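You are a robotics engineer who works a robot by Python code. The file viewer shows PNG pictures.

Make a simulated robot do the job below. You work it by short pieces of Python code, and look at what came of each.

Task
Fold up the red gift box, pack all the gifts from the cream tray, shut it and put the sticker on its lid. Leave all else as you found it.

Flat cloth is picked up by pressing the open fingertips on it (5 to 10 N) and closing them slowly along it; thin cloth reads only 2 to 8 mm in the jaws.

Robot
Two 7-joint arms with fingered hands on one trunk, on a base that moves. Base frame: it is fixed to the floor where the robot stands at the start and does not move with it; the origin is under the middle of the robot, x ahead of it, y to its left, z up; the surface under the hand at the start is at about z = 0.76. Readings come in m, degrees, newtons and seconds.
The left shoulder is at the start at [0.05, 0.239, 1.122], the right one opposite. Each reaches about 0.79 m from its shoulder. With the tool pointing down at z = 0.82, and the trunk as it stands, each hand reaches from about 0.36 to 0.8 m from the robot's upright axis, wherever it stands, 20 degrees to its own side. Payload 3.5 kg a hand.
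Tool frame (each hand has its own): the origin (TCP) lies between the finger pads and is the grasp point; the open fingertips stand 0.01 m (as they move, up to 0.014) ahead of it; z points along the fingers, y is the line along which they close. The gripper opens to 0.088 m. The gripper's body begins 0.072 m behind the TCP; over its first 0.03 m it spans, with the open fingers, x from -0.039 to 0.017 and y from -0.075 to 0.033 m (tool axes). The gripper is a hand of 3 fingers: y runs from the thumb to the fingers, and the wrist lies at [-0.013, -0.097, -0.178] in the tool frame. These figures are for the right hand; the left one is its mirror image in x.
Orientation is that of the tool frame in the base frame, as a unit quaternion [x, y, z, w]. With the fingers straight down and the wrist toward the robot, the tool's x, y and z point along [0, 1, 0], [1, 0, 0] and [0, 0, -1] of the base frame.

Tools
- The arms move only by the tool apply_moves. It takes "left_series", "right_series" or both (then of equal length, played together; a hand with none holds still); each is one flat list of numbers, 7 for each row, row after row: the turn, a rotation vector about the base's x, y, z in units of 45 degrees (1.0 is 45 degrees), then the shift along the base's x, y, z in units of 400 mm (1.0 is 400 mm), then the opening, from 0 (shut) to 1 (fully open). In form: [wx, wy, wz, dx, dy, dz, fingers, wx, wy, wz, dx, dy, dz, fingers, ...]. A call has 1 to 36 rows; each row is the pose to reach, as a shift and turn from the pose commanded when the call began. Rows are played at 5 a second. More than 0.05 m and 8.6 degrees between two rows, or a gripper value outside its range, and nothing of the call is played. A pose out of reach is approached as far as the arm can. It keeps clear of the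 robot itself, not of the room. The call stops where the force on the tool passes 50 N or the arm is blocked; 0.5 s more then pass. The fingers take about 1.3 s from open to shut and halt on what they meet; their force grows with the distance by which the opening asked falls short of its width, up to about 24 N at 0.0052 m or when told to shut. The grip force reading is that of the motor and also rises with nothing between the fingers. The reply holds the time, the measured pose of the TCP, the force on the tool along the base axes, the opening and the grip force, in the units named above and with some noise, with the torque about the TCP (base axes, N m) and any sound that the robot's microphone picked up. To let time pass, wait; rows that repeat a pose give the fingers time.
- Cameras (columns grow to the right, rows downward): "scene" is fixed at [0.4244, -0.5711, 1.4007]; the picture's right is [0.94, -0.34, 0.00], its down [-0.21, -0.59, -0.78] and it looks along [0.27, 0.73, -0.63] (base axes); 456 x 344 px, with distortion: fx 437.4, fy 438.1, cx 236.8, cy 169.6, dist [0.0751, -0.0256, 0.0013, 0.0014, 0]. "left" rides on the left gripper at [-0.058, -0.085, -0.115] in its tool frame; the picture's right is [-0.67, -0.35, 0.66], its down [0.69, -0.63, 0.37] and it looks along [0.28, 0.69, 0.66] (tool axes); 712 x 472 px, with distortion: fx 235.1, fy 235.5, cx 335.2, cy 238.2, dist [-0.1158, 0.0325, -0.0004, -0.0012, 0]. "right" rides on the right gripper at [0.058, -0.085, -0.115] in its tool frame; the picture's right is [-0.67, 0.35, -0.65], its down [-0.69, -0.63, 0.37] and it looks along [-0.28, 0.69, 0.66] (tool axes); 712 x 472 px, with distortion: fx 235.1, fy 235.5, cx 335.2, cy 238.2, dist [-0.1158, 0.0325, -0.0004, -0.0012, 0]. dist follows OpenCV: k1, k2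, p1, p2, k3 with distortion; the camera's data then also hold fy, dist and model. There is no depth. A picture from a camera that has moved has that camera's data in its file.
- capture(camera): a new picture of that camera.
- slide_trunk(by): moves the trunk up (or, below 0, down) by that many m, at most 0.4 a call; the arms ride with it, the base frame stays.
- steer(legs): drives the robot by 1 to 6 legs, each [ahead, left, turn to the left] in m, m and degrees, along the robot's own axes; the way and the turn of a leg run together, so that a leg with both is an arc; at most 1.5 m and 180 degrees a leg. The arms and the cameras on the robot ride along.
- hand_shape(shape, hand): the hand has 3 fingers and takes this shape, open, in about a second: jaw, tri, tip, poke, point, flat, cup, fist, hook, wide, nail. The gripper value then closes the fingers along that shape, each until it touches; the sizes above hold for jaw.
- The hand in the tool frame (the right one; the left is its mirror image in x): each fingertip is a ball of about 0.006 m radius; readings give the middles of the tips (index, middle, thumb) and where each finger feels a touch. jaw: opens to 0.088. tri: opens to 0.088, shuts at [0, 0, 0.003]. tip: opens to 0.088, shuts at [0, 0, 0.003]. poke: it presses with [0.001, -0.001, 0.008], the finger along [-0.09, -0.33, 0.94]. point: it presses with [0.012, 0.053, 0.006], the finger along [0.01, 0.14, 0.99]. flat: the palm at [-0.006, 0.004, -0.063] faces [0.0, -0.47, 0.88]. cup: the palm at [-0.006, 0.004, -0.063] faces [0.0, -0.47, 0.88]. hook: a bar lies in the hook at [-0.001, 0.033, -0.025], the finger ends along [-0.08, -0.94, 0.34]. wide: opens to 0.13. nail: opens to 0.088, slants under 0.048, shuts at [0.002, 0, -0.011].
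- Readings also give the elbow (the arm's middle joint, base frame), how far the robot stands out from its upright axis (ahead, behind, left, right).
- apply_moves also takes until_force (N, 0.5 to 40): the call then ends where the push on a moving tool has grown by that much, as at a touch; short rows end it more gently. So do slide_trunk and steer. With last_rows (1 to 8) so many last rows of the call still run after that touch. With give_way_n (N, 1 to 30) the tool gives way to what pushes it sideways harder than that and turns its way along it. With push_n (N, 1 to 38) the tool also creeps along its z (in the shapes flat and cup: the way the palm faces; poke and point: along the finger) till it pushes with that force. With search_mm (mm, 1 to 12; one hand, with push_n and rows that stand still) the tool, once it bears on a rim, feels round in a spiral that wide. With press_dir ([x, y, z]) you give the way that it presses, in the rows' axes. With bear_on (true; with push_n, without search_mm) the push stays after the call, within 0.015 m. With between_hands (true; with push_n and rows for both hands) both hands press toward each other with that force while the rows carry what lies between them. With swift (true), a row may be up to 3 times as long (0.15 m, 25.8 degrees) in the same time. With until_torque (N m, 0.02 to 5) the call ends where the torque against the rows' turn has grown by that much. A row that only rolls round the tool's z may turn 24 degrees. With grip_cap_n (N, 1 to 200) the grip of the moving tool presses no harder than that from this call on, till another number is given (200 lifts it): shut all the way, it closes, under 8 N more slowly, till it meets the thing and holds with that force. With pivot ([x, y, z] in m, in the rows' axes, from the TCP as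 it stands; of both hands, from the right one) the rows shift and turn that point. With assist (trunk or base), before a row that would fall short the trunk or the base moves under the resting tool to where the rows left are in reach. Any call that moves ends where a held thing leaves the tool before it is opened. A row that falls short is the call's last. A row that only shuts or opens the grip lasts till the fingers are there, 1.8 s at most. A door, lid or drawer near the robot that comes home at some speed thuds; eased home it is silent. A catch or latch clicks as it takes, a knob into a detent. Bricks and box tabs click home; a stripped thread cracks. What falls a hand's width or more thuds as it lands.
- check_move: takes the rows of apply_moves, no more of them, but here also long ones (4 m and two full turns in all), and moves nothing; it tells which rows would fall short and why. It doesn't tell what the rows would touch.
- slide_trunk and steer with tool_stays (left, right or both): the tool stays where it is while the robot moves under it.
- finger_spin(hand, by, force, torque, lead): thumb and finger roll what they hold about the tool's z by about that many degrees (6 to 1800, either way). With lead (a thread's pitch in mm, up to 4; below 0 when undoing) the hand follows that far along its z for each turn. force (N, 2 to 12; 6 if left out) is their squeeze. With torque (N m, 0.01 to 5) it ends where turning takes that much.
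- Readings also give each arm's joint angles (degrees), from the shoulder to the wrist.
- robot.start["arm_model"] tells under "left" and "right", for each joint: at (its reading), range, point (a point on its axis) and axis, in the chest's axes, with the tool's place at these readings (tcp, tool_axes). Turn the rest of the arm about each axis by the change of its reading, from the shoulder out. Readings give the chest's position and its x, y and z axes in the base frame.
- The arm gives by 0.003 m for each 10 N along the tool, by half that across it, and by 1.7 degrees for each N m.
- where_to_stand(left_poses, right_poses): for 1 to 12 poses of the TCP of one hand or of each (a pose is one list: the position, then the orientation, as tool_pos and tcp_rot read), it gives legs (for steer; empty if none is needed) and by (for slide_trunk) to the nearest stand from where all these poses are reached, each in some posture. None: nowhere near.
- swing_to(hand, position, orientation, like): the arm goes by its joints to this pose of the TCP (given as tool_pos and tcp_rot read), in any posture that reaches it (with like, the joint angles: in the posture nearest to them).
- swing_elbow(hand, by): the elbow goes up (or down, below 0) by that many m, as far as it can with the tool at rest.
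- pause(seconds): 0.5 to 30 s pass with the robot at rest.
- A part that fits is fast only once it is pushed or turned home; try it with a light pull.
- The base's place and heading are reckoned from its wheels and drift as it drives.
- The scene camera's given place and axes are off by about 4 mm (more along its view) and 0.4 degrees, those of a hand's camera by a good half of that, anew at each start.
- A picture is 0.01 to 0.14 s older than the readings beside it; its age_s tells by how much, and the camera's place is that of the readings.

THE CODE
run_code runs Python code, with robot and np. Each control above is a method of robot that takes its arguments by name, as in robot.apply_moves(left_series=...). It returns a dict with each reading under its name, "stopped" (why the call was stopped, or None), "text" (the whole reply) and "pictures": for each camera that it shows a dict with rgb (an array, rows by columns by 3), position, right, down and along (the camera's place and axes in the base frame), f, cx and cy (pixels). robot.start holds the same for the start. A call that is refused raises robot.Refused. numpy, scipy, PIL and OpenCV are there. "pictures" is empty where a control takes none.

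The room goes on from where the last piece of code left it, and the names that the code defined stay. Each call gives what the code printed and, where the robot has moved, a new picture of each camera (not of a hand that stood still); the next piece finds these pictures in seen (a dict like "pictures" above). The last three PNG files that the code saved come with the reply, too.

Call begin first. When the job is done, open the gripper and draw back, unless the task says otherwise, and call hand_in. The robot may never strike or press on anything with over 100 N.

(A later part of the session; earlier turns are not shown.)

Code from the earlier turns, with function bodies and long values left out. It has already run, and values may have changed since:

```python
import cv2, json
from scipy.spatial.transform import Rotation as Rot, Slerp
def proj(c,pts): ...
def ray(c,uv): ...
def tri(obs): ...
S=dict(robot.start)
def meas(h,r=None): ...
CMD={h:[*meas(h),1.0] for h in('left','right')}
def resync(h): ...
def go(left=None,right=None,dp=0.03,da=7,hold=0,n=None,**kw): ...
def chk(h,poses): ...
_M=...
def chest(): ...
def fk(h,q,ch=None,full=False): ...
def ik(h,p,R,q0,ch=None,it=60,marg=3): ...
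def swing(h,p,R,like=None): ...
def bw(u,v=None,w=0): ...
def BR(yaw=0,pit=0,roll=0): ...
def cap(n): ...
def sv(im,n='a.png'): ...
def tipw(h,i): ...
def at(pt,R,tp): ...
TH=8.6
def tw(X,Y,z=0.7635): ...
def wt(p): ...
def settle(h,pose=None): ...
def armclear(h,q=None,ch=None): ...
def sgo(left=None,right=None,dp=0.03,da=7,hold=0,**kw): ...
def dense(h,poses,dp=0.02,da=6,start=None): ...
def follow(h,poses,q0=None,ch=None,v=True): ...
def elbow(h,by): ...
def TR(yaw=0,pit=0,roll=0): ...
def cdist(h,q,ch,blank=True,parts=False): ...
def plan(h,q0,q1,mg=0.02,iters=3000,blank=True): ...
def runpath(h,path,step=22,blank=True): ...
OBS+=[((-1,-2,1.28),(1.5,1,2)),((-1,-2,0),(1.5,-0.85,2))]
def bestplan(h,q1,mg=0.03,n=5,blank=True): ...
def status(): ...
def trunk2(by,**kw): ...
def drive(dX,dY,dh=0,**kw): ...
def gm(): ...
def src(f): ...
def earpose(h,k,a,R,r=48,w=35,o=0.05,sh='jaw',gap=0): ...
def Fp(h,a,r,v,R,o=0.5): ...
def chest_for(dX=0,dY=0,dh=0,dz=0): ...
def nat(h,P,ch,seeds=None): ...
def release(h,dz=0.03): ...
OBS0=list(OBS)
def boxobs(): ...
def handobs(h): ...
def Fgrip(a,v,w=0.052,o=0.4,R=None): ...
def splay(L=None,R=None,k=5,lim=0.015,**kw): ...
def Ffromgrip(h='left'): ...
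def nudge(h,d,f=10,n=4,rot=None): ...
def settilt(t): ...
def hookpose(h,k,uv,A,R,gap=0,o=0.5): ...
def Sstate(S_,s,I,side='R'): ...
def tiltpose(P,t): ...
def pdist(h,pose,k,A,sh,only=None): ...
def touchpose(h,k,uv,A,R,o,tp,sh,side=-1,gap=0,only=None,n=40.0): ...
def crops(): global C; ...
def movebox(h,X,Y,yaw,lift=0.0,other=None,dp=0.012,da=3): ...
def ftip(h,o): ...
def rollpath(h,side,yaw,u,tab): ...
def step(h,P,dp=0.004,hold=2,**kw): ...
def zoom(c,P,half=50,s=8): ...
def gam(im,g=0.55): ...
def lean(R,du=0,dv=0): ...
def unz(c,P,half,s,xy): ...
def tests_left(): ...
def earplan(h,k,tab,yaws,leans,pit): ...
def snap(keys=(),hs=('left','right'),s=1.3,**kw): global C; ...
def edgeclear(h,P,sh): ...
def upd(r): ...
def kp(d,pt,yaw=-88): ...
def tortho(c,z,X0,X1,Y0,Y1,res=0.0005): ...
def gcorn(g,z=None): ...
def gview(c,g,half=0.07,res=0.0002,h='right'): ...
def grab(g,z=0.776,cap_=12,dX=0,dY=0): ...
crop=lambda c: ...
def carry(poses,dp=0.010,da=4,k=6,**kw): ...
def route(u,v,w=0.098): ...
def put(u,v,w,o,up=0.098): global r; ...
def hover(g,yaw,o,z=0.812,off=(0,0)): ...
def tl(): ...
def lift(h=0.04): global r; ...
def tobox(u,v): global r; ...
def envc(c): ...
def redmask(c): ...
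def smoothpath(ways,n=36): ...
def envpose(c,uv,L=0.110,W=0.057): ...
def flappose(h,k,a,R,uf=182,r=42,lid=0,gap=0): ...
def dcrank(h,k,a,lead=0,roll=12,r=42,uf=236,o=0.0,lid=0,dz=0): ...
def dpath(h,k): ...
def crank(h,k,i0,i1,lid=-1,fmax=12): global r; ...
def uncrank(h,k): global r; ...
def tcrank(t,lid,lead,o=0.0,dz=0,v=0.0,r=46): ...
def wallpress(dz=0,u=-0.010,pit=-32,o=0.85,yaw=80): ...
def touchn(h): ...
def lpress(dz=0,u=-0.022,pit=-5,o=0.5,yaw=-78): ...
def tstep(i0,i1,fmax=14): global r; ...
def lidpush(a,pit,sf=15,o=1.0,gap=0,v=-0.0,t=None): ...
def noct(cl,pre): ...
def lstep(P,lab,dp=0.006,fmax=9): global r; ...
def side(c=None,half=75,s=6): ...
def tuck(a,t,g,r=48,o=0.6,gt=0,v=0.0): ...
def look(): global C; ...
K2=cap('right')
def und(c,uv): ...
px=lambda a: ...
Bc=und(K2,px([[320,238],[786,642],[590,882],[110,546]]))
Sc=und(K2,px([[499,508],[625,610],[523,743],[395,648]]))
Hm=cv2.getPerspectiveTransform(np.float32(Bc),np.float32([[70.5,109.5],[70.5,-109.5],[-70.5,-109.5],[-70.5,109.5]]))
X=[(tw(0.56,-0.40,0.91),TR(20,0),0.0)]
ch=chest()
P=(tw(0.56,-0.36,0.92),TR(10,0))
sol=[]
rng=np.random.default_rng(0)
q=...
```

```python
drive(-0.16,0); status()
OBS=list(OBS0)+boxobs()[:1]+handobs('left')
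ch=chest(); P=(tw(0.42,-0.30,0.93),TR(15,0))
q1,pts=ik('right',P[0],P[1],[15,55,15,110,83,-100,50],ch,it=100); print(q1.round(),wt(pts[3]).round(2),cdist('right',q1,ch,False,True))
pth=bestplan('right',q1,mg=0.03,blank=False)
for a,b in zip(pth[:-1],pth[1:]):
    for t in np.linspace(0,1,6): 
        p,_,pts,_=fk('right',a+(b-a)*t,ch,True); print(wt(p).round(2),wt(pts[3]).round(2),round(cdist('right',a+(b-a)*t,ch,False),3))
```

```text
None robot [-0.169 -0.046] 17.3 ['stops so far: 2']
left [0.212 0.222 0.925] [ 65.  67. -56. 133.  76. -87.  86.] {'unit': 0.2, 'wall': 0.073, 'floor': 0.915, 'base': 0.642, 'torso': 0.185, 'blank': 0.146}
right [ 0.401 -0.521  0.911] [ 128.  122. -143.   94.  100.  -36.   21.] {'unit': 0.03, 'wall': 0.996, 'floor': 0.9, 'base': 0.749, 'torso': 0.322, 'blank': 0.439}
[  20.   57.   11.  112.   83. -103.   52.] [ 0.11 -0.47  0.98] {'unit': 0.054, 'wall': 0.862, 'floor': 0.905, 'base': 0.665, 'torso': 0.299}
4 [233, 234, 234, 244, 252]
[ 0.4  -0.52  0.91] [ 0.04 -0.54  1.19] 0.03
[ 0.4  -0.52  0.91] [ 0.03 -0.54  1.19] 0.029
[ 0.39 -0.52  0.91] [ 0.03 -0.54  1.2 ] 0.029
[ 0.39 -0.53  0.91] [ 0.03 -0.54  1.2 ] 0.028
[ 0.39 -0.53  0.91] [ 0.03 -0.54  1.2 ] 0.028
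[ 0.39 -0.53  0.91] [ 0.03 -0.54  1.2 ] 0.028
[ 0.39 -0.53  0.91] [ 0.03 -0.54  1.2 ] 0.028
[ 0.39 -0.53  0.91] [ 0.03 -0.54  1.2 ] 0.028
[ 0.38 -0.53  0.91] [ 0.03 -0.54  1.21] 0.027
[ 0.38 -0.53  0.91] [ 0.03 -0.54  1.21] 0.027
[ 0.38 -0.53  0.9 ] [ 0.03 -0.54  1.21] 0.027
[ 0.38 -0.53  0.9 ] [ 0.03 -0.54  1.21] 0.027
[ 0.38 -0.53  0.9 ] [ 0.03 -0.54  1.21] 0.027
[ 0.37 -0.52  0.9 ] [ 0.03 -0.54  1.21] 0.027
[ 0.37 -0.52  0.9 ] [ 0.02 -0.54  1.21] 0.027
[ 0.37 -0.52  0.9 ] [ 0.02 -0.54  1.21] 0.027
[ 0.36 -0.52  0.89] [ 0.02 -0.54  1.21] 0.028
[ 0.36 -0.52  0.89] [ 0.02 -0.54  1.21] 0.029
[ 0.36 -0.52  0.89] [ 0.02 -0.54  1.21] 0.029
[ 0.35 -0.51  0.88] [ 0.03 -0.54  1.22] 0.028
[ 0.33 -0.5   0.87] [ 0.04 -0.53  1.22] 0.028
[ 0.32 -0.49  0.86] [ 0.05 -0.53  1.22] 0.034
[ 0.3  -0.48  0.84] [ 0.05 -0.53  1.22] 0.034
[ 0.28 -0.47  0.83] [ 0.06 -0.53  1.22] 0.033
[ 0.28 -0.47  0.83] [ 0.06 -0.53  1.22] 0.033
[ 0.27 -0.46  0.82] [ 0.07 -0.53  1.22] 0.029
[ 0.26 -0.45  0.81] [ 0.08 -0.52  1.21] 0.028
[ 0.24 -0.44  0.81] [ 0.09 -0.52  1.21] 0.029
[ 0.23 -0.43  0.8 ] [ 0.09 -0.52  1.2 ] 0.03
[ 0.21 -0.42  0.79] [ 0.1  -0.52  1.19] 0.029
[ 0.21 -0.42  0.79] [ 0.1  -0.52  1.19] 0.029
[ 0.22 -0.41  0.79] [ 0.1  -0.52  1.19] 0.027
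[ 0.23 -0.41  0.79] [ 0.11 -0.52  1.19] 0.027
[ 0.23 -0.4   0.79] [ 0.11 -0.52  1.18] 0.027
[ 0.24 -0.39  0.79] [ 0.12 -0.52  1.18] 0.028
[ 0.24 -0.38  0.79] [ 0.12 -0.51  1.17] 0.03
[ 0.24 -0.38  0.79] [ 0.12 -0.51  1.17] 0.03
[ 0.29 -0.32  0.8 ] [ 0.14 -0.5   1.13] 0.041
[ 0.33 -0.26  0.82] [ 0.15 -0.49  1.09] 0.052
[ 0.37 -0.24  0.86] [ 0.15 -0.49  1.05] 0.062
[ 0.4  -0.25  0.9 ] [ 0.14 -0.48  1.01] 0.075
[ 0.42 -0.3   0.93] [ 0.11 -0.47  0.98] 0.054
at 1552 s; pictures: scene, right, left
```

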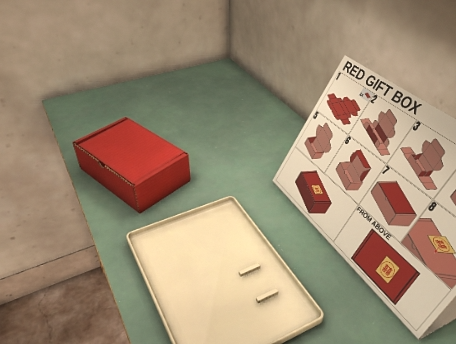

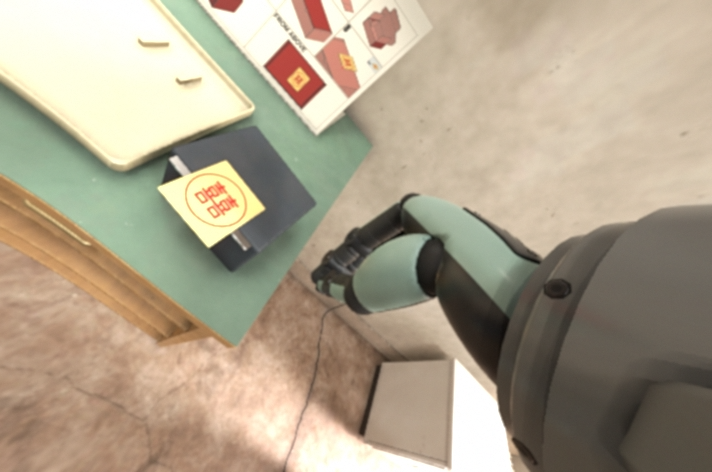

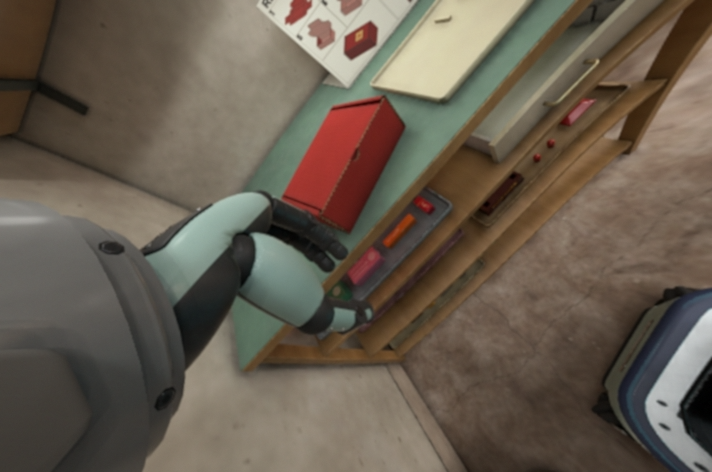

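```python
D2=cap('right')
def selfmotion(h,sign_idx,sgn,n=200,stop=None):
    q=np.array(S[h+'_joint angles'],float); p,R=meas(h); ch=chest(); out=[q]; prev=None
    p,Rm=fk(h,q,ch); R=Rot.from_matrix(Rm)
    for i in range(n):
        pp_,RR,pts,axs=fk(h,q,ch,True); J=np.r_[np.cross(axs,pp_-pts).T,0.25*axs.T]; nv=np.linalg.svd(J)[2][-1]
        if prev is None: nv*=np.sign(nv[sign_idx])*sgn
        elif nv@prev<0: nv=-nv
        prev=nv; q,pts=ik(h,p,R,q+3*nv,ch,it=50)
        if q is None: break
        out.append(q)
        if stop and stop(q,pts): break
    return out
SM=selfmotion('right',0,-1,stop=lambda q,pts: pts[3][2]<1.03)
for q in SM[::8]+[SM[-1]]: print(q.round(),wt(fk('right',q,chest(),True)[2][3]).round(2))
```

```text
[ 128.  122. -143.   94.  100.  -36.   21.] [ 0.04 -0.54  1.19]
[ 110.  119. -130.   95.  104.  -31.   19.] [ 0.04 -0.53  1.21]
[  92.  118. -115.   95.  108.  -28.   17.] [ 0.05 -0.53  1.22]
[ 74. 117. -99.  96. 111. -25.  16.] [ 0.05 -0.53  1.23]
[ 57. 117. -84.  96. 114. -23.  13.] [ 0.06 -0.52  1.24]
[ 39. 117. -68.  95. 119. -21.  11.] [ 0.06 -0.52  1.24]
[ 22. 118. -54.  95. 125. -18.   6.] [ 0.07 -0.51  1.25]
[  7. 120. -42.  94. 136. -15.  -3.] [ 0.07 -0.51  1.26]
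[ -4. 123. -35.  93. 151. -13. -16.] [ 0.08 -0.5   1.27]
[ -9. 125. -32.  93. 163. -12. -27.] [ 0.09 -0.49  1.27]
[-14. 127. -29.  93. 181. -11. -42.] [ 0.09 -0.48  1.28]
[-12. 126. -30.  93. 174. -11. -36.] [ 0.09 -0.48  1.28]
[-10. 125. -31.  93. 167. -11. -31.] [ 0.09 -0.49  1.27]
[ -8. 124. -32.  93. 161. -12. -25.] [ 0.09 -0.49  1.27]
[-13. 127. -30.  93. 178. -11. -40.] [ 0.09 -0.48  1.28]
[-12. 126. -31.  93. 172. -11. -35.] [ 0.09 -0.49  1.28]
[-10. 125. -31.  93. 165. -12. -29.] [ 0.09 -0.49  1.27]
[-15. 127. -29.  93. 183. -11. -44.] [ 0.1  -0.48  1.28]
[-13. 126. -30.  93. 176. -11. -38.] [ 0.09 -0.48  1.28]
[-11. 125. -31.  93. 169. -11. -33.] [ 0.09 -0.49  1.27]
[ -9. 125. -32.  93. 163. -12. -27.] [ 0.09 -0.49  1.27]
[-14. 127. -29.  93. 180. -11. -42.] [ 0.09 -0.48  1.28]
[-12. 126. -30.  93. 174. -11. -36.] [ 0.09 -0.48  1.28]
[-10. 125. -31.  93. 167. -11. -31.] [ 0.09 -0.49  1.27]
[ -8. 124. -32.  93. 161. -12. -25.] [ 0.09 -0.49  1.27]
[-13. 127. -30.  93. 178. -11. -40.] [ 0.09 -0.48  1.28]
[-13. 127. -30.  93. 178. -11. -40.] [ 0.09 -0.48  1.28]
at 1552 s; pictures: none, as the robot has not moved
```

```python
ch=chest(); q0=np.array(S['right_joint angles'],float)
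qa,_=ik('right',tw(0.40,-0.42,0.95),TR(0,0),[70,100,-80,110,95,-45,50],ch,it=100)
qb,_=ik('right',tw(0.42,-0.30,0.95),TR(15,0),[40,75,-25,110,85,-80,55],ch,it=100)
pth=[q0,qa,qb]; print(qa.round(),qb.round())
for a,b in zip(pth[:-1],pth[1:]):
    for t in np.linspace(0,1,6): 
        p,_,pts,_=fk('right',a+(b-a)*t,ch,True); print(wt(p).round(2),wt(pts[3]).round(2),round(cdist('right',a+(b-a)*t,ch,False),3))
```

```text
[ 68. 117. -80. 112.  88. -40.  55.] [ 22.  91. -13. 113.  88. -68.  56.]
[ 0.4  -0.52  0.91] [ 0.04 -0.54  1.19] 0.03
[ 0.4  -0.51  0.93] [ 0.03 -0.54  1.2 ] 0.032
[ 0.4  -0.5   0.94] [ 0.04 -0.53  1.22] 0.021
[ 0.4  -0.47  0.95] [ 0.04 -0.53  1.23] 0.01
[ 0.4  -0.45  0.95] [ 0.05 -0.53  1.23] 0.002
[ 0.4  -0.42  0.95] [ 0.05 -0.52  1.24] -0.005
[ 0.4  -0.42  0.95] [ 0.05 -0.52  1.24] -0.005
[ 0.41 -0.38  0.95] [ 0.08 -0.52  1.23] -0.009
[ 0.42 -0.35  0.95] [ 0.1  -0.52  1.21] -0.001
[ 0.42 -0.32  0.95] [ 0.11 -0.52  1.19] 0.011
[ 0.42 -0.3   0.95] [ 0.11 -0.52  1.16] 0.032
[ 0.42 -0.3   0.95] [ 0.11 -0.52  1.13] 0.056
at 1552 s; pictures: none, as the robot has not moved
```

```python
OBS0[7]=((0.24,-0.8,1.30),(0.43,-0.53,1.6)); OBS=list(OBS0)+boxobs()[:1]+handobs('left')
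runpath('right',pth,blank=False); CMD['right'][2]=0.0
elbow('right',-0.12); status(); upd(robot.pause(seconds=0.5)); D3=cap('right')
sv(np.hstack([zoom(D2,tw(0.45,-0.44,0.83),90,5),zoom(D3,tw(0.45,-0.44,0.83),90,5)]),'z.png')
```

```text
t=1556.8 stop=None
 l p=[0.1775, 0.252, 0.9258] F=[0.0, 0.7, 0.3] M=[0.0, 0.0, 0.0] op=0.0338 gf=0.1 elb=[-0.1166, 0.4652, 1.0946]
 r p=[0.4661, -0.2917, 0.9488] F=[0.0, 0.6, 0.1] M=[-0.01, 0.03, -0.01] op=0.0 gf=24.0 elb=[0.1649, -0.4948, 1.2225]
  stops so far: 2
[ 53. 109. -58. 112.  88. -50.  55.] [72.2, 109.6, -78.0, 113.1, 87.2, -48.4, 54.7] 0.06835970120970142
Traceback (most recent call last):
  File "code283", line 3, in <module>
    runpath('right',pth,blank=False); CMD['right'][2]=0.0
    ~~~~~~~^^^^^^^^^^^^^^^^^^^^^^^^^
  File "code58", line 76, in runpath
    brief(r); print(q.round(),S[h+'_joint angles'],c); raise RuntimeError('path halt')
                                                       ^^^^^^^^^^^^^^^^^^^^^^^^^^^^^^^
RuntimeError: path halt
at 1557 s; pictures: scene, right
```

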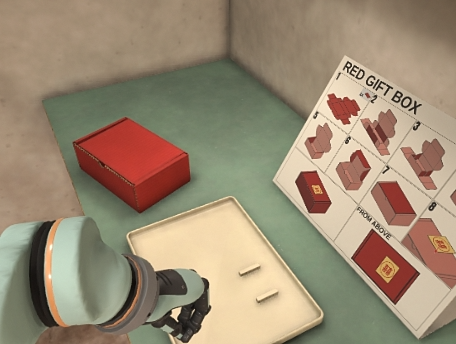

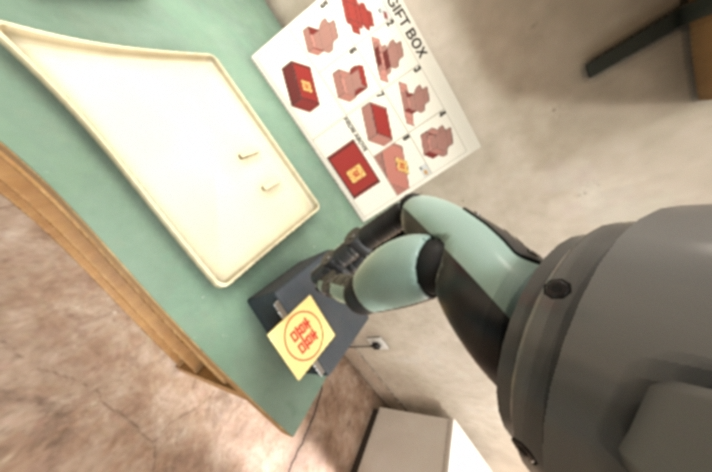

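```python
D3=cap('right'); CMD['right'][2]=0.0
qc,_=ik('right',tw(0.42,-0.30,0.95),TR(15,0),[25,70,0,113,88,-90,56],chest(),it=100); print(qc.round())
q0=np.array(S['right_joint angles'],float)
for t in np.linspace(0,1,6):
    p,_,pts,_=fk('right',q0+(qc-q0)*t,chest(),True); print(wt(p).round(2),wt(pts[3]).round(2),round(cdist('right',q0+(qc-q0)*t,chest(),False),3))
swing('right',tw(0.42,-0.30,0.95),TR(15,0),like=qc); status()
sv(np.hstack([zoom(D2,tw(0.45,-0.44,0.83),90,5),zoom(D3,tw(0.45,-0.44,0.83),90,5)]),'z.png')
print([proj(c_,tw(0.45,-0.44,0.83)[None])[0] for c_ in(D2,D3)])
```

```text
[ 19.  73.   4. 112.  88. -90.  55.]
[ 0.42 -0.36  0.95] [ 0.09 -0.52  1.22] 0.068
[ 0.42 -0.31  0.95] [ 0.12 -0.51  1.2 ] 0.069
[ 0.43 -0.28  0.95] [ 0.14 -0.5   1.17] 0.081
[ 0.43 -0.26  0.95] [ 0.14 -0.5   1.13] 0.093
[ 0.43 -0.26  0.95] [ 0.14 -0.5   1.09] 0.09
[ 0.42 -0.3   0.95] [ 0.11 -0.51  1.04] 0.073
t=1559.0 stop=None
 r p=[0.4603, -0.2334, 0.9497] F=[-0.8, -0.3, -0.2] M=[-0.01, 0.01, -0.02] op=0.0 gf=24.5 elb=[0.1891, -0.4872, 1.0551]
  stops so far: 2
[17.9, 75.3, 3.0, 112.4, 87.8, -86.8, 54.6]
left [0.214 0.223 0.925] [ 65.  67. -56. 133.  76. -86.  86.] {'unit': -0.052, 'wall': 0.072, 'floor': 0.914, 'base': 0.642, 'torso': 0.185, 'blank': 0.146}
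right [ 0.42 -0.3   0.95] [ 18.  75.   3. 112.  88. -87.  55.] {'unit': 0.073, 'wall': 0.864, 'floor': 0.94, 'base': 0.718, 'torso': 0.33, 'blank': 0.269}
[array([232.69020952, 208.82241606]), array([310.66786754, 336.54945442])]
at 1559 s; pictures: scene, right, z.png
```

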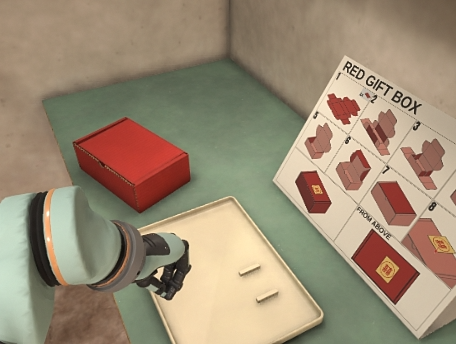

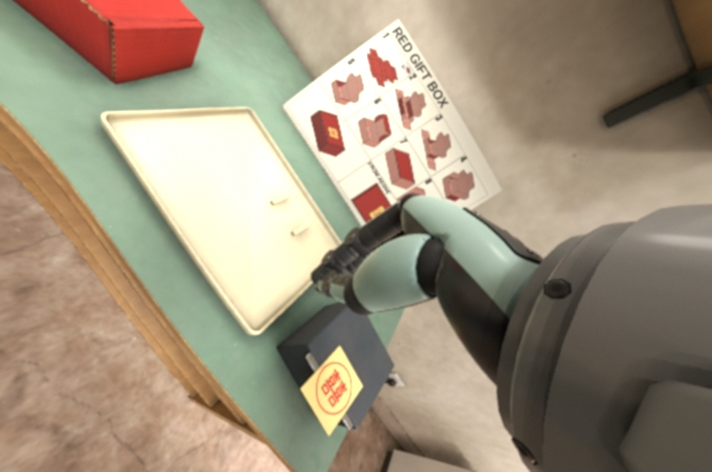

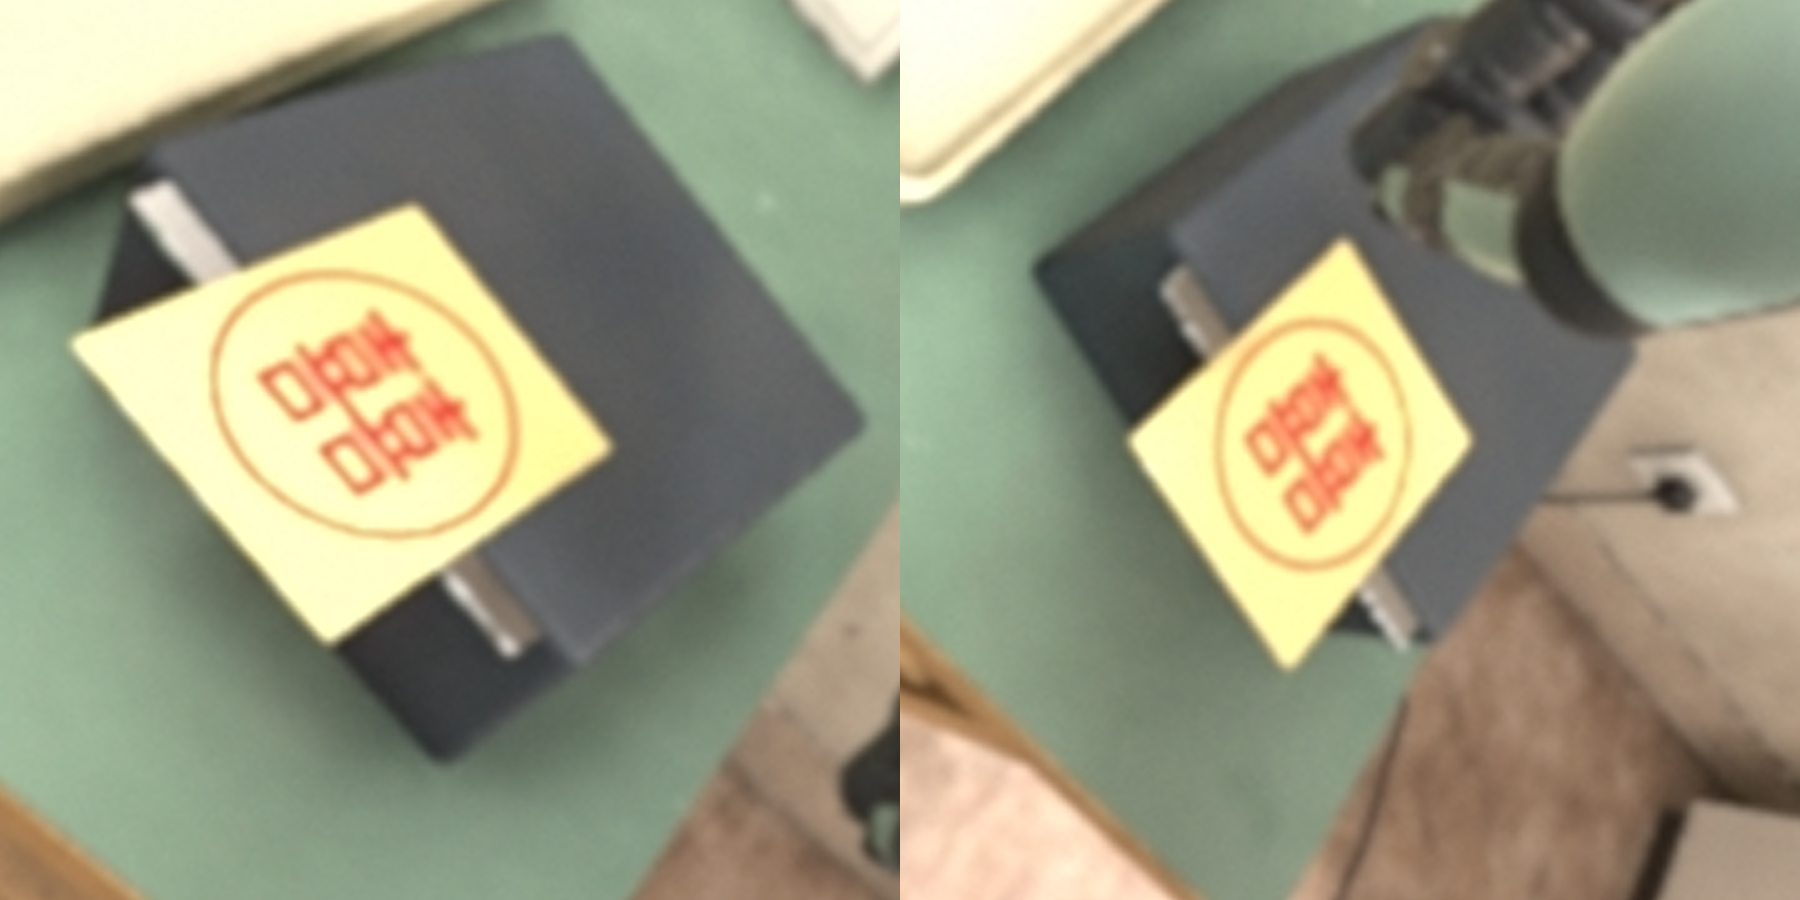

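```python
c2=np.array([232.69,208.82]); c3=np.array([310.668,336.549])
f2=lambda x,y:np.array([x,y])/5-90+c2; f3=lambda x,y:np.array([x-900,y])/5-90+c3
pairs={'nearL':((70,343),(1127,441)),'farL':((414,202),(1344,236)),'farR':((614,446),(1475,438)),'nearR':((330,647),(1287,673)),'barL':((130,194),(1160,290)),'barR':((510,659),(1404,649)),'topL':((146,153),(1172,233)),'topR':((580,664),(1437,638)),'backR':((866,421),(1636,352))}
SP={}
for k,(a,b) in pairs.items():
    p,e=tri([(D2,f2(*a)),(D3,f3(*b))]); SP[k]=p; print(k,wt(p).round(4),np.abs(e).max())
print(np.linalg.norm(SP['nearL']-SP['farL']),np.linalg.norm(SP['nearL']-SP['nearR']))
```

```text
nearL [ 0.4095 -0.3922  0.8391] 0.1
farL [ 0.4795 -0.4008  0.8389] 0.3
farR [ 0.4709 -0.4606  0.8408] 0.7
nearR [ 0.4012 -0.452   0.8396] 0.0
barL [ 0.4356 -0.3762  0.8392] 0.3
barR [ 0.422  -0.474   0.8398] 1.0
topL [ 0.4463 -0.37    0.8368] 0.6
topR [ 0.4322 -0.484   0.8359] 0.3
backR [ 0.536  -0.4977  0.8363] 0.3
0.07059566605730067 0.060303416991421666
at 1559 s; pictures: none, as the robot has not moved
```

```python
OBS=list(OBS0); OBS[2]=((0.418,-0.50,0.7),(0.56,-0.365,0.84))
nm_=(SP['nearL']+SP['nearR'])/2; fm_=(SP['farL']+SP['farR'])/2; sd=(fm_-nm_); sd[2]=0; sd/=np.linalg.norm(sd); SY=np.degrees(np.arctan2(sd[1],sd[0]))-TH; print(SY,wt(nm_))
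def spick(d,dz=0,o=0.25,pit=-90):
    R=TR(SY,pit); return (at(nm_+sd*d+[0,0,dz],R,np.array([-0.001,0,0.003])),R,o)
X=[(tw(0.38,-0.36,0.94),TR(0,-30),0.25),(tw(0.35,-0.40,0.90),TR(SY,-65),0.25),spick(-0.05,0.01),spick(-0.02),spick(0.011)]
q=np.array(S['right_joint angles']); follow('right',X)
for i in range(1,6): print(cdist('right',follow('right',X[:i],v=False),chest(),False,True))
r=chk('right',X)
```

```text
-7.011171695040876 [ 0.40530505 -0.42209651  0.83935454]
   [-12.  50.  25. 133.  40. -66.  57.] marg 11 elb [ 0.05 -0.5   0.95] (0.208, 0.953)
   [-17.   9.  28. 122. -16.  -1.  37.] marg 22 elb [-0.08 -0.36  0.85] (0.153, 0.906)
   [ -2.  -1.  41.  90. -28.  58.   9.] marg 22 elb [-0.03 -0.29  0.83] (0.107, 0.843)
   [  3.   2.  42.  82. -28.  59.   7.] marg 25 elb [ 0.   -0.29  0.83] (0.077, 0.851)
   [  8.   5.  43.  77. -28.  60.   6.] marg 28 elb [ 0.03 -0.3   0.83] (0.047, 0.858)
{'unit': 0.096, 'wall': 0.898, 'floor': 0.879, 'base': 0.636, 'torso': 0.269}
{'unit': 0.079, 'wall': 0.875, 'floor': 0.781, 'base': 0.489, 'torso': 0.093}
{'unit': 0.055, 'wall': 0.833, 'floor': 0.7, 'base': 0.437, 'torso': 0.045}
{'unit': 0.025, 'wall': 0.838, 'floor': 0.69, 'base': 0.437, 'torso': 0.065}
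{'unit': -0.006, 'wall': 0.843, 'floor': 0.69, 'base': 0.442, 'torso': 0.085}
every row is in reach
right fingertips at the last pose, as now bent (base frame): [[0.475, -0.35, 0.842], [0.474, -0.361, 0.841], [0.472, -0.356, 0.84]]
at 1559 s; pictures: scene
```

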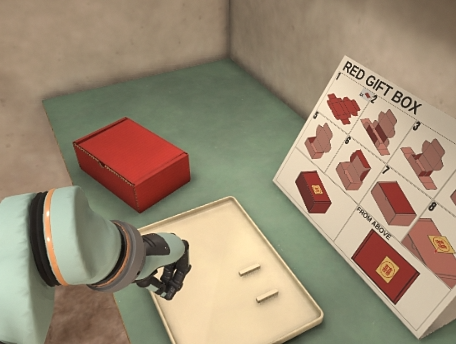

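```python
PLc=(bw(-0.022,-0.0205,0.10),BR(0,-62)); LPr=(bw(0.026,-0.02,0.082),BR(-70))
for dX,dY,dh,dz in [(0,0,0,0),(0,0,0,-0.08),(0,0,-10,-0.08),(-0.03,0.0,-10,-0.08),(0,0.05,-10,-0.05),(0.05,0,-10,-0.08),(0.08,0,-5,-0.08),(0.08,0,-5,0)]:
    ch=chest_for(dX,dY,dh,dz); out=[]
    for P in (spick(-0.05,0.01),spick(0.011),PLc):
        b=nat('right',P,ch,seeds=([0,20,30,90,-20,50,0],[10,40,20,90,40,20,-40],[30,40,-10,100,0,-20,60],[20,30,0,90,-60,40,60]))
        out.append(None if b is None else (round(b[0]),int(b[1][3]),int(b[1][5]),cdist('right',b[1],ch,False,True)['torso']))
    b=nat('left',LPr,ch); print((dX,dY,dh,dz),out,b and (round(b[0]),int(b[1][3]),armclear('left',b[1],ch)))
```

```text
(0, 0, 0, 0) [(49, 89, 66, 0.166), (53, 75, 68, 0.185), (14, 65, -26, 0.059)] None
(0, 0, 0, -0.08) [(37, 106, 49, 0.168), (49, 94, 50, 0.187), (28, 79, -44, 0.127)] None
(0, 0, -10, -0.08) [(41, 102, 45, 0.17), (53, 89, 48, 0.188), (19, 65, -40, 0.108)] None
(-0.03, 0.0, -10, -0.08) [(46, 97, 45, 0.169), (54, 83, 49, 0.187), (18, 55, -36, 0.096)] None
(0, 0.05, -10, -0.05) [(52, 91, 56, 0.152), (59, 77, 59, 0.168), (23, 71, -33, 0.08)] None
(0.05, 0, -10, -0.08) [(34, 109, 48, 0.173), (45, 98, 48, 0.188), (20, 77, -47, 0.131)] (53, 54, (0.165, 0.241))
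(0.08, 0, -5, -0.08) [(29, 114, 53, 0.173), (39, 105, 51, 0.188), (24, 89, -53, 0.152)] (56, 59, (0.165, 0.228))
(0.08, 0, -5, 0) [(45, 97, 69, 0.168), (50, 87, 68, 0.188), (9, 76, -29, 0.064)] (51, 53, (0.165, 0.24))
at 1559 s; pictures: none, as the robot has not moved
```

```python
trunk2(-0.05); ch=chest()
b=nat('right',spick(-0.07,0.02),ch,seeds=([0,20,30,90,-20,50,0],[10,40,20,90,40,20,-40],[30,40,-10,100,0,-20,60],[20,30,0,90,-60,40,60])); q1=b[1]; print(q1.round(),wt(b[2][3]).round(2))
OBS=list(OBS0)+boxobs()[:1]+handobs('left'); OBS[2]=((0.40,-0.50,0.7),(0.56,-0.365,0.845))
pth=bestplan('right',q1,mg=0.04,blank=False)
for a,b in zip(pth[:-1],pth[1:]):
    for t in np.linspace(0,1,6): 
        p,_,pts,_=fk('right',a+(b-a)*t,ch,True); print((a+(b-a)*t).round(),wt(p).round(2),wt(pts[3]).round(2),round(cdist('right',a+(b-a)*t,ch,False),3))
follow('right',[spick(-0.07,0.02),spick(-0.02),spick(0.011)],q0=q1)
```

```text
None [-0.1248, -0.0523, 1.0807] [-0.161, 0.294]
left [0.212 0.222 0.875] [ 68.  70. -55. 138.  78. -89.  90.] {'unit': 0.165, 'wall': 0.063, 'floor': 0.867, 'base': 0.597, 'torso': 0.17, 'blank': 0.109}
right [ 0.42  -0.298  0.899] [  8. 103.  -2. 116.  89. -56.  56.] {'unit': 0.075, 'wall': 0.864, 'floor': 0.892, 'base': 0.675, 'torso': 0.33, 'blank': 0.24}
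[-20.  24.  15. 108.  29.  56. -32.] [-0.12 -0.41  0.84]
6 [177, 178, 178, 179, 184]
[  8. 103.  -2. 116.  89. -56.  56.] [ 0.42 -0.3   0.9 ] [ 0.11 -0.52  1.13] 0.071
[  4.  91.   1. 115.  80. -39.  43.] [ 0.43 -0.27  0.89] [ 0.1  -0.53  1.07] 0.073
[  0.  79.   4. 115.  70. -22.  30.] [ 0.44 -0.25  0.88] [ 0.08 -0.53  1.01] 0.07
[ -4.  66.   6. 114.  61.  -5.  17.] [ 0.44 -0.25  0.89] [ 0.05 -0.52  0.95] 0.057
[ -8.  54.   9. 113.  52.  11.   3.] [ 0.44 -0.28  0.9 ] [ 0.  -0.5  0.9] 0.051
[-12.  42.  12. 112.  42.  28. -10.] [ 0.41 -0.32  0.9 ] [-0.04 -0.47  0.87] 0.041
[-12.  42.  12. 112.  42.  28. -10.] [ 0.41 -0.32  0.9 ] [-0.04 -0.47  0.87] 0.041
[-13.  40.  12. 112.  41.  31. -12.] [ 0.41 -0.33  0.9 ] [-0.05 -0.47  0.86] 0.039
[-13.  39.  13. 112.  40.  33. -14.] [ 0.41 -0.33  0.9 ] [-0.05 -0.46  0.86] 0.037
[-14.  37.  13. 112.  38.  35. -16.] [ 0.4  -0.34  0.9 ] [-0.06 -0.46  0.85] 0.036
[-14.  35.  13. 112.  37.  38. -17.] [ 0.39 -0.35  0.9 ] [-0.07 -0.45  0.85] 0.036
[-15.  34.  14. 112.  36.  40. -19.] [ 0.39 -0.36  0.9 ] [-0.07 -0.45  0.85] 0.037
[-15.  34.  14. 112.  36.  40. -19.] [ 0.39 -0.36  0.9 ] [-0.07 -0.45  0.85] 0.037
[-15.  33.  14. 112.  36.  41. -20.] [ 0.39 -0.36  0.9 ] [-0.08 -0.45  0.85] 0.037
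[-15.  33.  14. 111.  35.  41. -20.] [ 0.38 -0.36  0.9 ] [-0.08 -0.45  0.84] 0.036
[-15.  32.  14. 111.  35.  42. -21.] [ 0.38 -0.36  0.89] [-0.08 -0.44  0.84] 0.036
[-16.  32.  14. 111.  35.  43. -21.] [ 0.38 -0.36  0.89] [-0.08 -0.44  0.84] 0.036
[-16.  32.  14. 111.  34.  43. -22.] [ 0.38 -0.37  0.89] [-0.08 -0.44  0.84] 0.036
[-16.  32.  14. 111.  34.  43. -22.] [ 0.38 -0.37  0.89] [-0.08 -0.44  0.84] 0.036
[-16.  31.  14. 111.  34.  44. -22.] [ 0.38 -0.37  0.89] [-0.09 -0.44  0.84] 0.036
[-16.  31.  14. 111.  34.  45. -23.] [ 0.37 -0.37  0.89] [-0.09 -0.44  0.84] 0.036
[-17.  30.  14. 111.  33.  46. -24.] [ 0.37 -0.38  0.89] [-0.09 -0.44  0.84] 0.036
[-17.  30.  14. 110.  33.  46. -24.] [ 0.37 -0.38  0.88] [-0.09 -0.44  0.84] 0.036
[-17.  29.  14. 110.  33.  47. -25.] [ 0.37 -0.38  0.88] [-0.1  -0.43  0.84] 0.036
[-17.  29.  14. 110.  33.  47. -25.] [ 0.37 -0.38  0.88] [-0.1  -0.43  0.84] 0.036
[-18.  28.  14. 110.  32.  49. -26.] [ 0.36 -0.39  0.88] [-0.1  -0.43  0.84] 0.038
[-18.  27.  15. 109.  31.  51. -28.] [ 0.35 -0.39  0.87] [-0.11 -0.43  0.84] 0.041
[-19.  26.  15. 109.  30.  53. -29.] [ 0.35 -0.4   0.87] [-0.11 -0.42  0.84] 0.045
[-20.  25.  15. 108.  30.  54. -30.] [ 0.34 -0.41  0.86] [-0.12 -0.42  0.84] 0.051
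[-20.  24.  15. 108.  29.  56. -32.] [ 0.33 -0.41  0.86] [-0.12 -0.41  0.84] 0.057
   [-20.  24.  15. 108.  29.  56. -32.] marg 36 elb [-0.06 -0.43  0.84] (0.127, 0.975)
   [-11.  27.  14.  97.  28.  57. -30.] marg 47 elb [-0.01 -0.42  0.82] (0.077, 0.976)
   [ -6.  29.  14.  92.  29.  57. -30.] marg 52 elb [ 0.02 -0.42  0.82] (0.047, 0.977)
at 1560 s; pictures: scene, right, left
```

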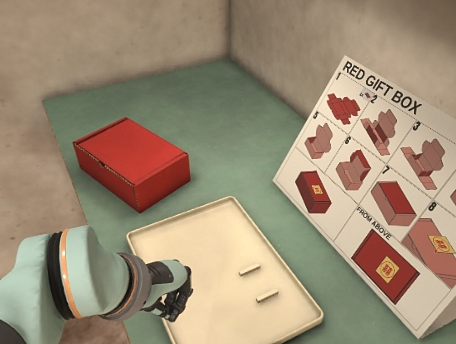

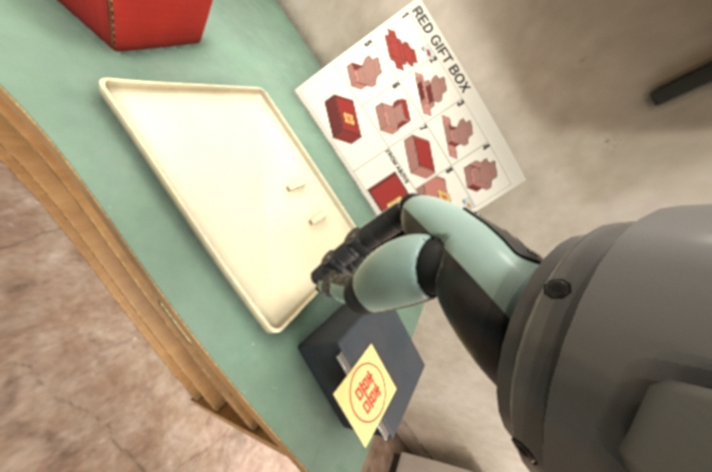

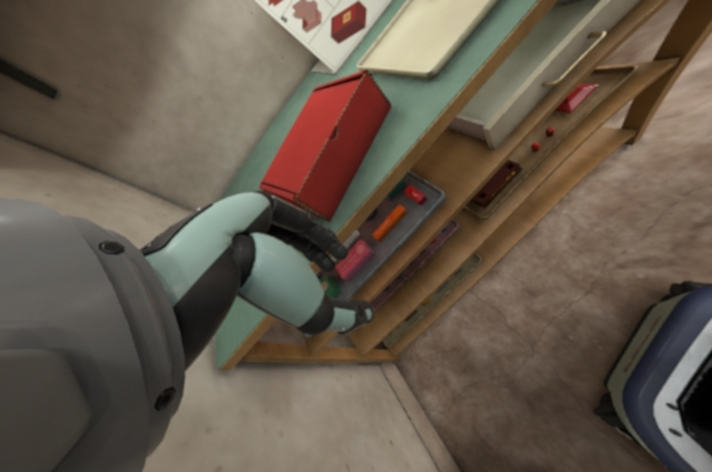

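```python
sgo(right=(tw(0.37,-0.30,0.92),TR(15,0),0.25),quiet=True); ch=chest()
q1,_=ik('right',*spick(-0.10,0.04)[:2],q1,ch,it=100); q0=np.array(S['right_joint angles'],float); print(q0.round(),q1.round())
cl_=[cdist('right',q0+(q1-q0)*t,ch,False) for t in np.linspace(0,1,15)]; print(np.round(cl_,3))
assert min(cl_)>0.04
runpath('right',[q0,q1],blank=False); CMD['right'][2]=0.25
follow('right',[spick(-0.05,0.01),spick(-0.02)])
splay(R=dense('right',[spick(-0.05,0.005),spick(-0.018)],dp=0.012),k=6,quiet=True); settle('right'); upd(robot.pause(seconds=0.5)); D4=cap('right'); status()
def stview(c,half=70,s=6):
    P=nm_+sd*0.01; im=zoom(c,P,half,s); uv0=proj(c,P[None])[0]
    uv=(proj(c,np.array([SP[k] for k in('nearL','farL','farR','nearR')]))-uv0+half)*s; cv2.polylines(im,[uv.astype(np.int32)],True,(0,255,255),1); return im
sv(stview(D4),'z.png')
```

```text
[-14.  92.  29. 126.  91. -73.  61.] [-26.  22.  16. 115.  30.  55. -32.]
[0.086 0.083 0.081 0.074 0.067 0.06  0.052 0.043 0.034 0.027 0.027 0.035
 0.048 0.066 0.088]
Traceback (most recent call last):
  File "code289", line 5, in <module>
    assert min(cl_)>0.04
           ^^^^^^^^^^^^^
AssertionError
at 1561 s; pictures: scene, right
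```

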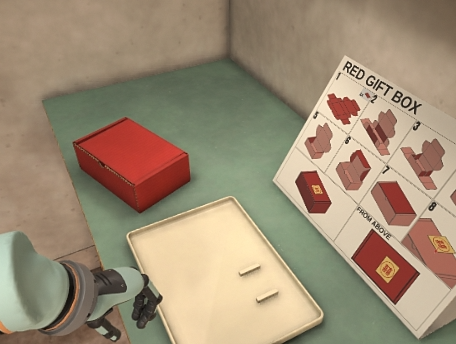

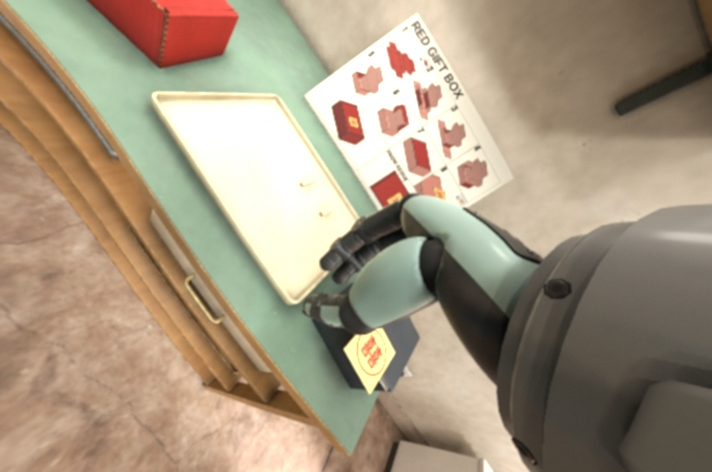

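```python
qm=q0+(q1-q0)*0.6; p,Rm=fk('right',qm,ch); qm,_=ik('right',p+tw(-0.05,0,0.025),Rot.from_matrix(Rm),qm,ch,it=100); print(qm.round())
cl_=[cdist('right',a+(b-a)*t,ch,False) for a,b in((q0,qm),(qm,q1)) for t in np.linspace(0,1,8)]; print(np.round(cl_,3))
assert min(cl_)>0.045
runpath('right',[q0,qm,q1],blank=False); CMD['right'][2]=0.25
follow('right',[spick(-0.05,0.01),spick(-0.02)])
splay(R=dense('right',[spick(-0.05,0.005),spick(-0.018)],dp=0.012),k=6,quiet=True); settle('right'); upd(robot.pause(seconds=0.5)); D4=cap('right'); status()
def stview(c,half=70,s=6):
    P=nm_+sd*0.01; im=zoom(c,P,half,s); uv0=proj(c,P[None])[0]
    uv=(proj(c,np.array([SP[k] for k in('nearL','farL','farR','nearR')]))-uv0+half)*s; cv2.polylines(im,[uv.astype(np.int32)],True,(0,255,255),1); return im
sv(stview(D4),'z.png')
```

```text
[-31.  46.  28. 130.  56.   2.   6.]
[0.086 0.083 0.083 0.083 0.081 0.077 0.074 0.077 0.077 0.071 0.068 0.067
 0.069 0.072 0.079 0.088]
Traceback (most recent call last):
  File "code290", line 5, in <module>
    runpath('right',[q0,qm,q1],blank=False); CMD['right'][2]=0.25
    ~~~~~~~^^^^^^^^^^^^^^^^^^^^^^^^^^^^^^^^
  File "code58", line 73, in runpath
    r=robot.swing_to(hand=h,position=[float(x) for x in p],orientation=[float(x) for x in Rot.from_matrix(RR_).as_quat()],like=[float(x) for x in q]); upd(r); resync(h)
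Refused: it found no way there; nothing moved
at 1565 s; pictures: scene, right
```

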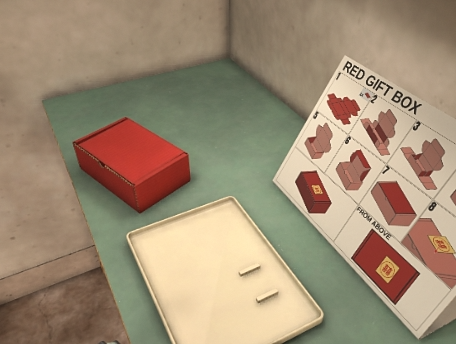

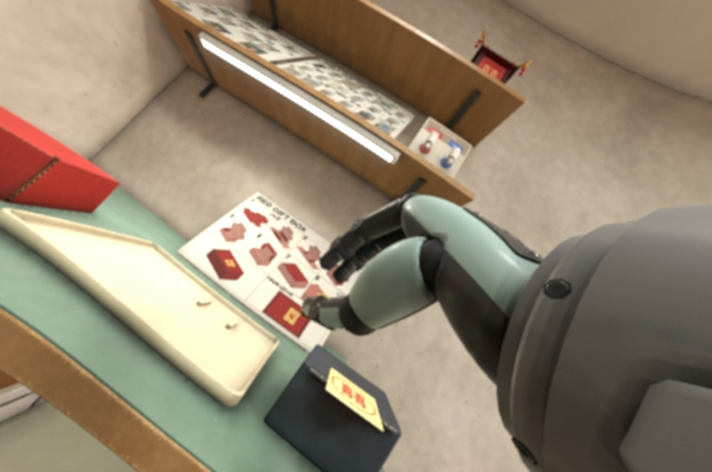

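```python
resync('right'); CMD['right'][2]=0.25; status()
X=[spick(-0.085,0.035),spick(-0.05,0.005),spick(-0.018)]
follow('right',X); r=chk('right',X+[spick(0.011)])
```

```text
left [0.213 0.222 0.874] [ 68.  70. -55. 138.  78. -89.  90.] {'unit': -0.052, 'wall': 0.064, 'floor': 0.865, 'base': 0.594, 'torso': 0.171, 'blank': 0.107}
right [ 0.346 -0.338  0.909] [-32.  46.  28. 130.  56.   2.   6.] {'unit': 0.075, 'wall': 0.935, 'floor': 0.858, 'base': 0.612, 'torso': 0.262, 'blank': 0.313}
   [-21.  16.  21. 113.  22.  48. -22.] marg 31 elb [-0.08 -0.4   0.82] (0.143, 0.944)
   [-15.  18.  20. 103.  19.  52. -22.] marg 41 elb [-0.05 -0.4   0.81] (0.107, 0.947)
   [ -9.  21.  20.  97.  19.  52. -22.] marg 44 elb [-0.01 -0.4   0.8 ] (0.075, 0.949)
every row is in reach
right fingertips at the last pose, as now bent (base frame): [[0.475, -0.351, 0.857], [0.476, -0.365, 0.857], [0.476, -0.356, 0.823]]
at 1565 s; pictures: scene
```

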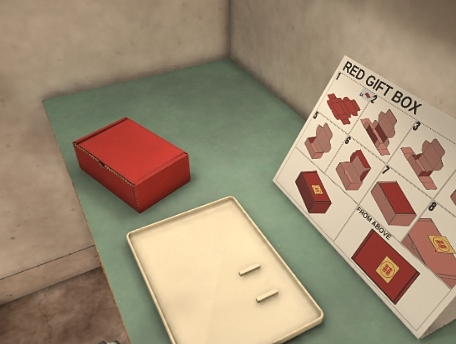

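```python
splay(R=dense('right',X,dp=0.012,da=4),k=6,quiet=True); settle('right'); upd(robot.pause(seconds=0.5)); D4=cap('right'); status()
def stview(c,half=70,s=6):
    P=nm_+sd*0.01; im=zoom(c,P,half,s); uv0=proj(c,P[None])[0]
    uv=(proj(c,np.array([SP[k] for k in('nearL','farL','farR','nearR')]))-uv0+half)*s; cv2.polylines(im,[uv.astype(np.int32)],True,(0,255,255),1); return im
sv(np.hstack([stview(D4),gam(zoom(D4,nm_+sd*0.01,70,6),0.6)]),'z.png'); print([wt(tipw('right',i)).round(4) for i in range(3)])
```

```text
left [0.212 0.222 0.874] [ 68.  70. -55. 138.  78. -89.  90.] {'unit': -0.052, 'wall': 0.063, 'floor': 0.864, 'base': 0.594, 'torso': 0.171, 'blank': 0.106}
right [ 0.384 -0.419  0.84 ] [-10.  21.  20.  98.  19.  52. -21.] {'unit': 0.006, 'wall': 0.902, 'floor': 0.691, 'base': 0.447, 'torso': 0.147, 'blank': 0.316}
[array([ 0.3876, -0.4147,  0.8563]), array([ 0.3854, -0.4282,  0.8564]), array([ 0.3876, -0.4194,  0.8224])]
at 1572 s; pictures: scene, right, z.png
```

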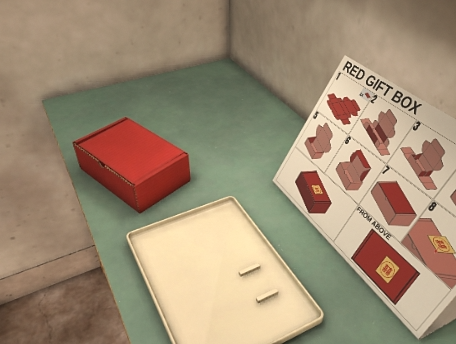

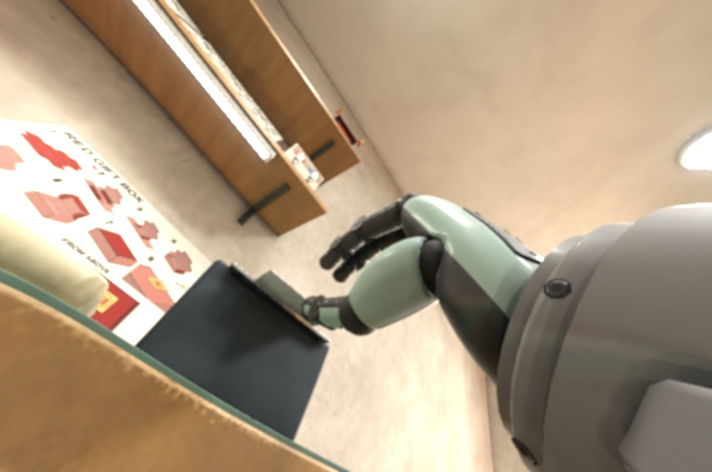

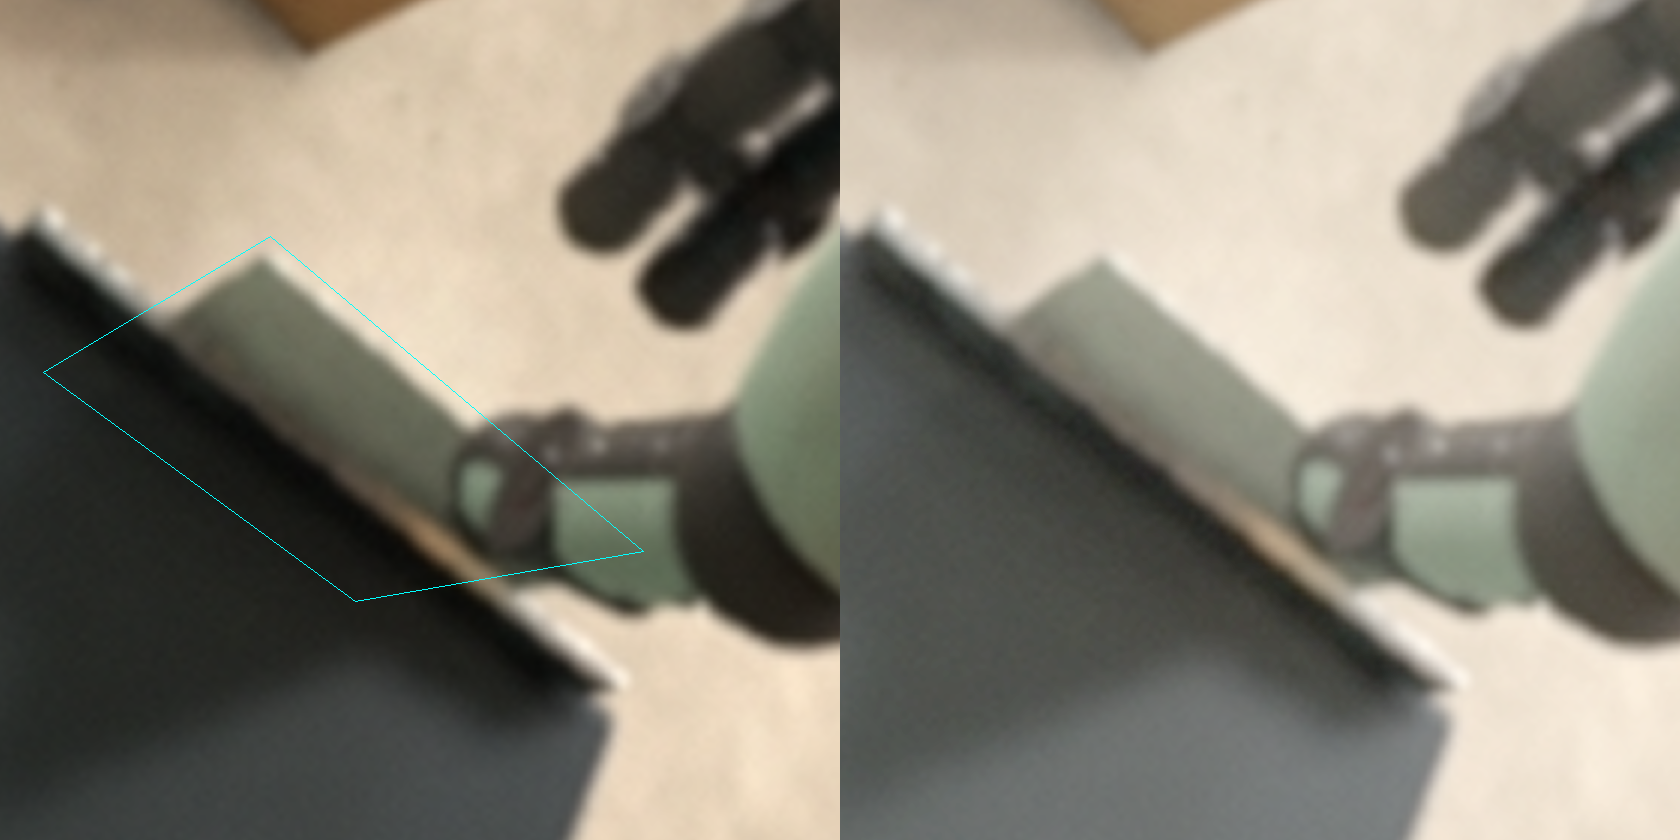

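```python
uv4=np.array([264,254])/6-70+proj(D4,(nm_+sd*0.01)[None])[0]
p,e=tri([(D2,f2(70,343)),(D3,f3(1127,441)),(D4,uv4)]); print(wt(p).round(4),e); dlt=p-SP['nearL']; print(dlt)
for k in SP: SP[k]=SP[k]+dlt
nm_=nm_+dlt
r=go(right=spick(0.012),dp=0.005,until_force=3,quiet=True); settle('right'); print([wt(tipw('right',i)).round(4) for i in range(3)],wt(nm_))
c=cap('right'); sv(stview(c),'z.png')
```

```text
[ 0.41   -0.3925  0.8376] [array([0.6, 0.9]), array([-0.1, -0.3]), array([-0.2, -0.9])]
[ 0.00060786 -0.00020292 -0.00146972]
[array([ 0.4179, -0.4172,  0.8556]), array([ 0.4158, -0.4308,  0.8557]), array([ 0.4179, -0.422 ,  0.8217])] [ 0.40587573 -0.42238804  0.83788483]
at 1575 s; pictures: scene, right, z.png
```

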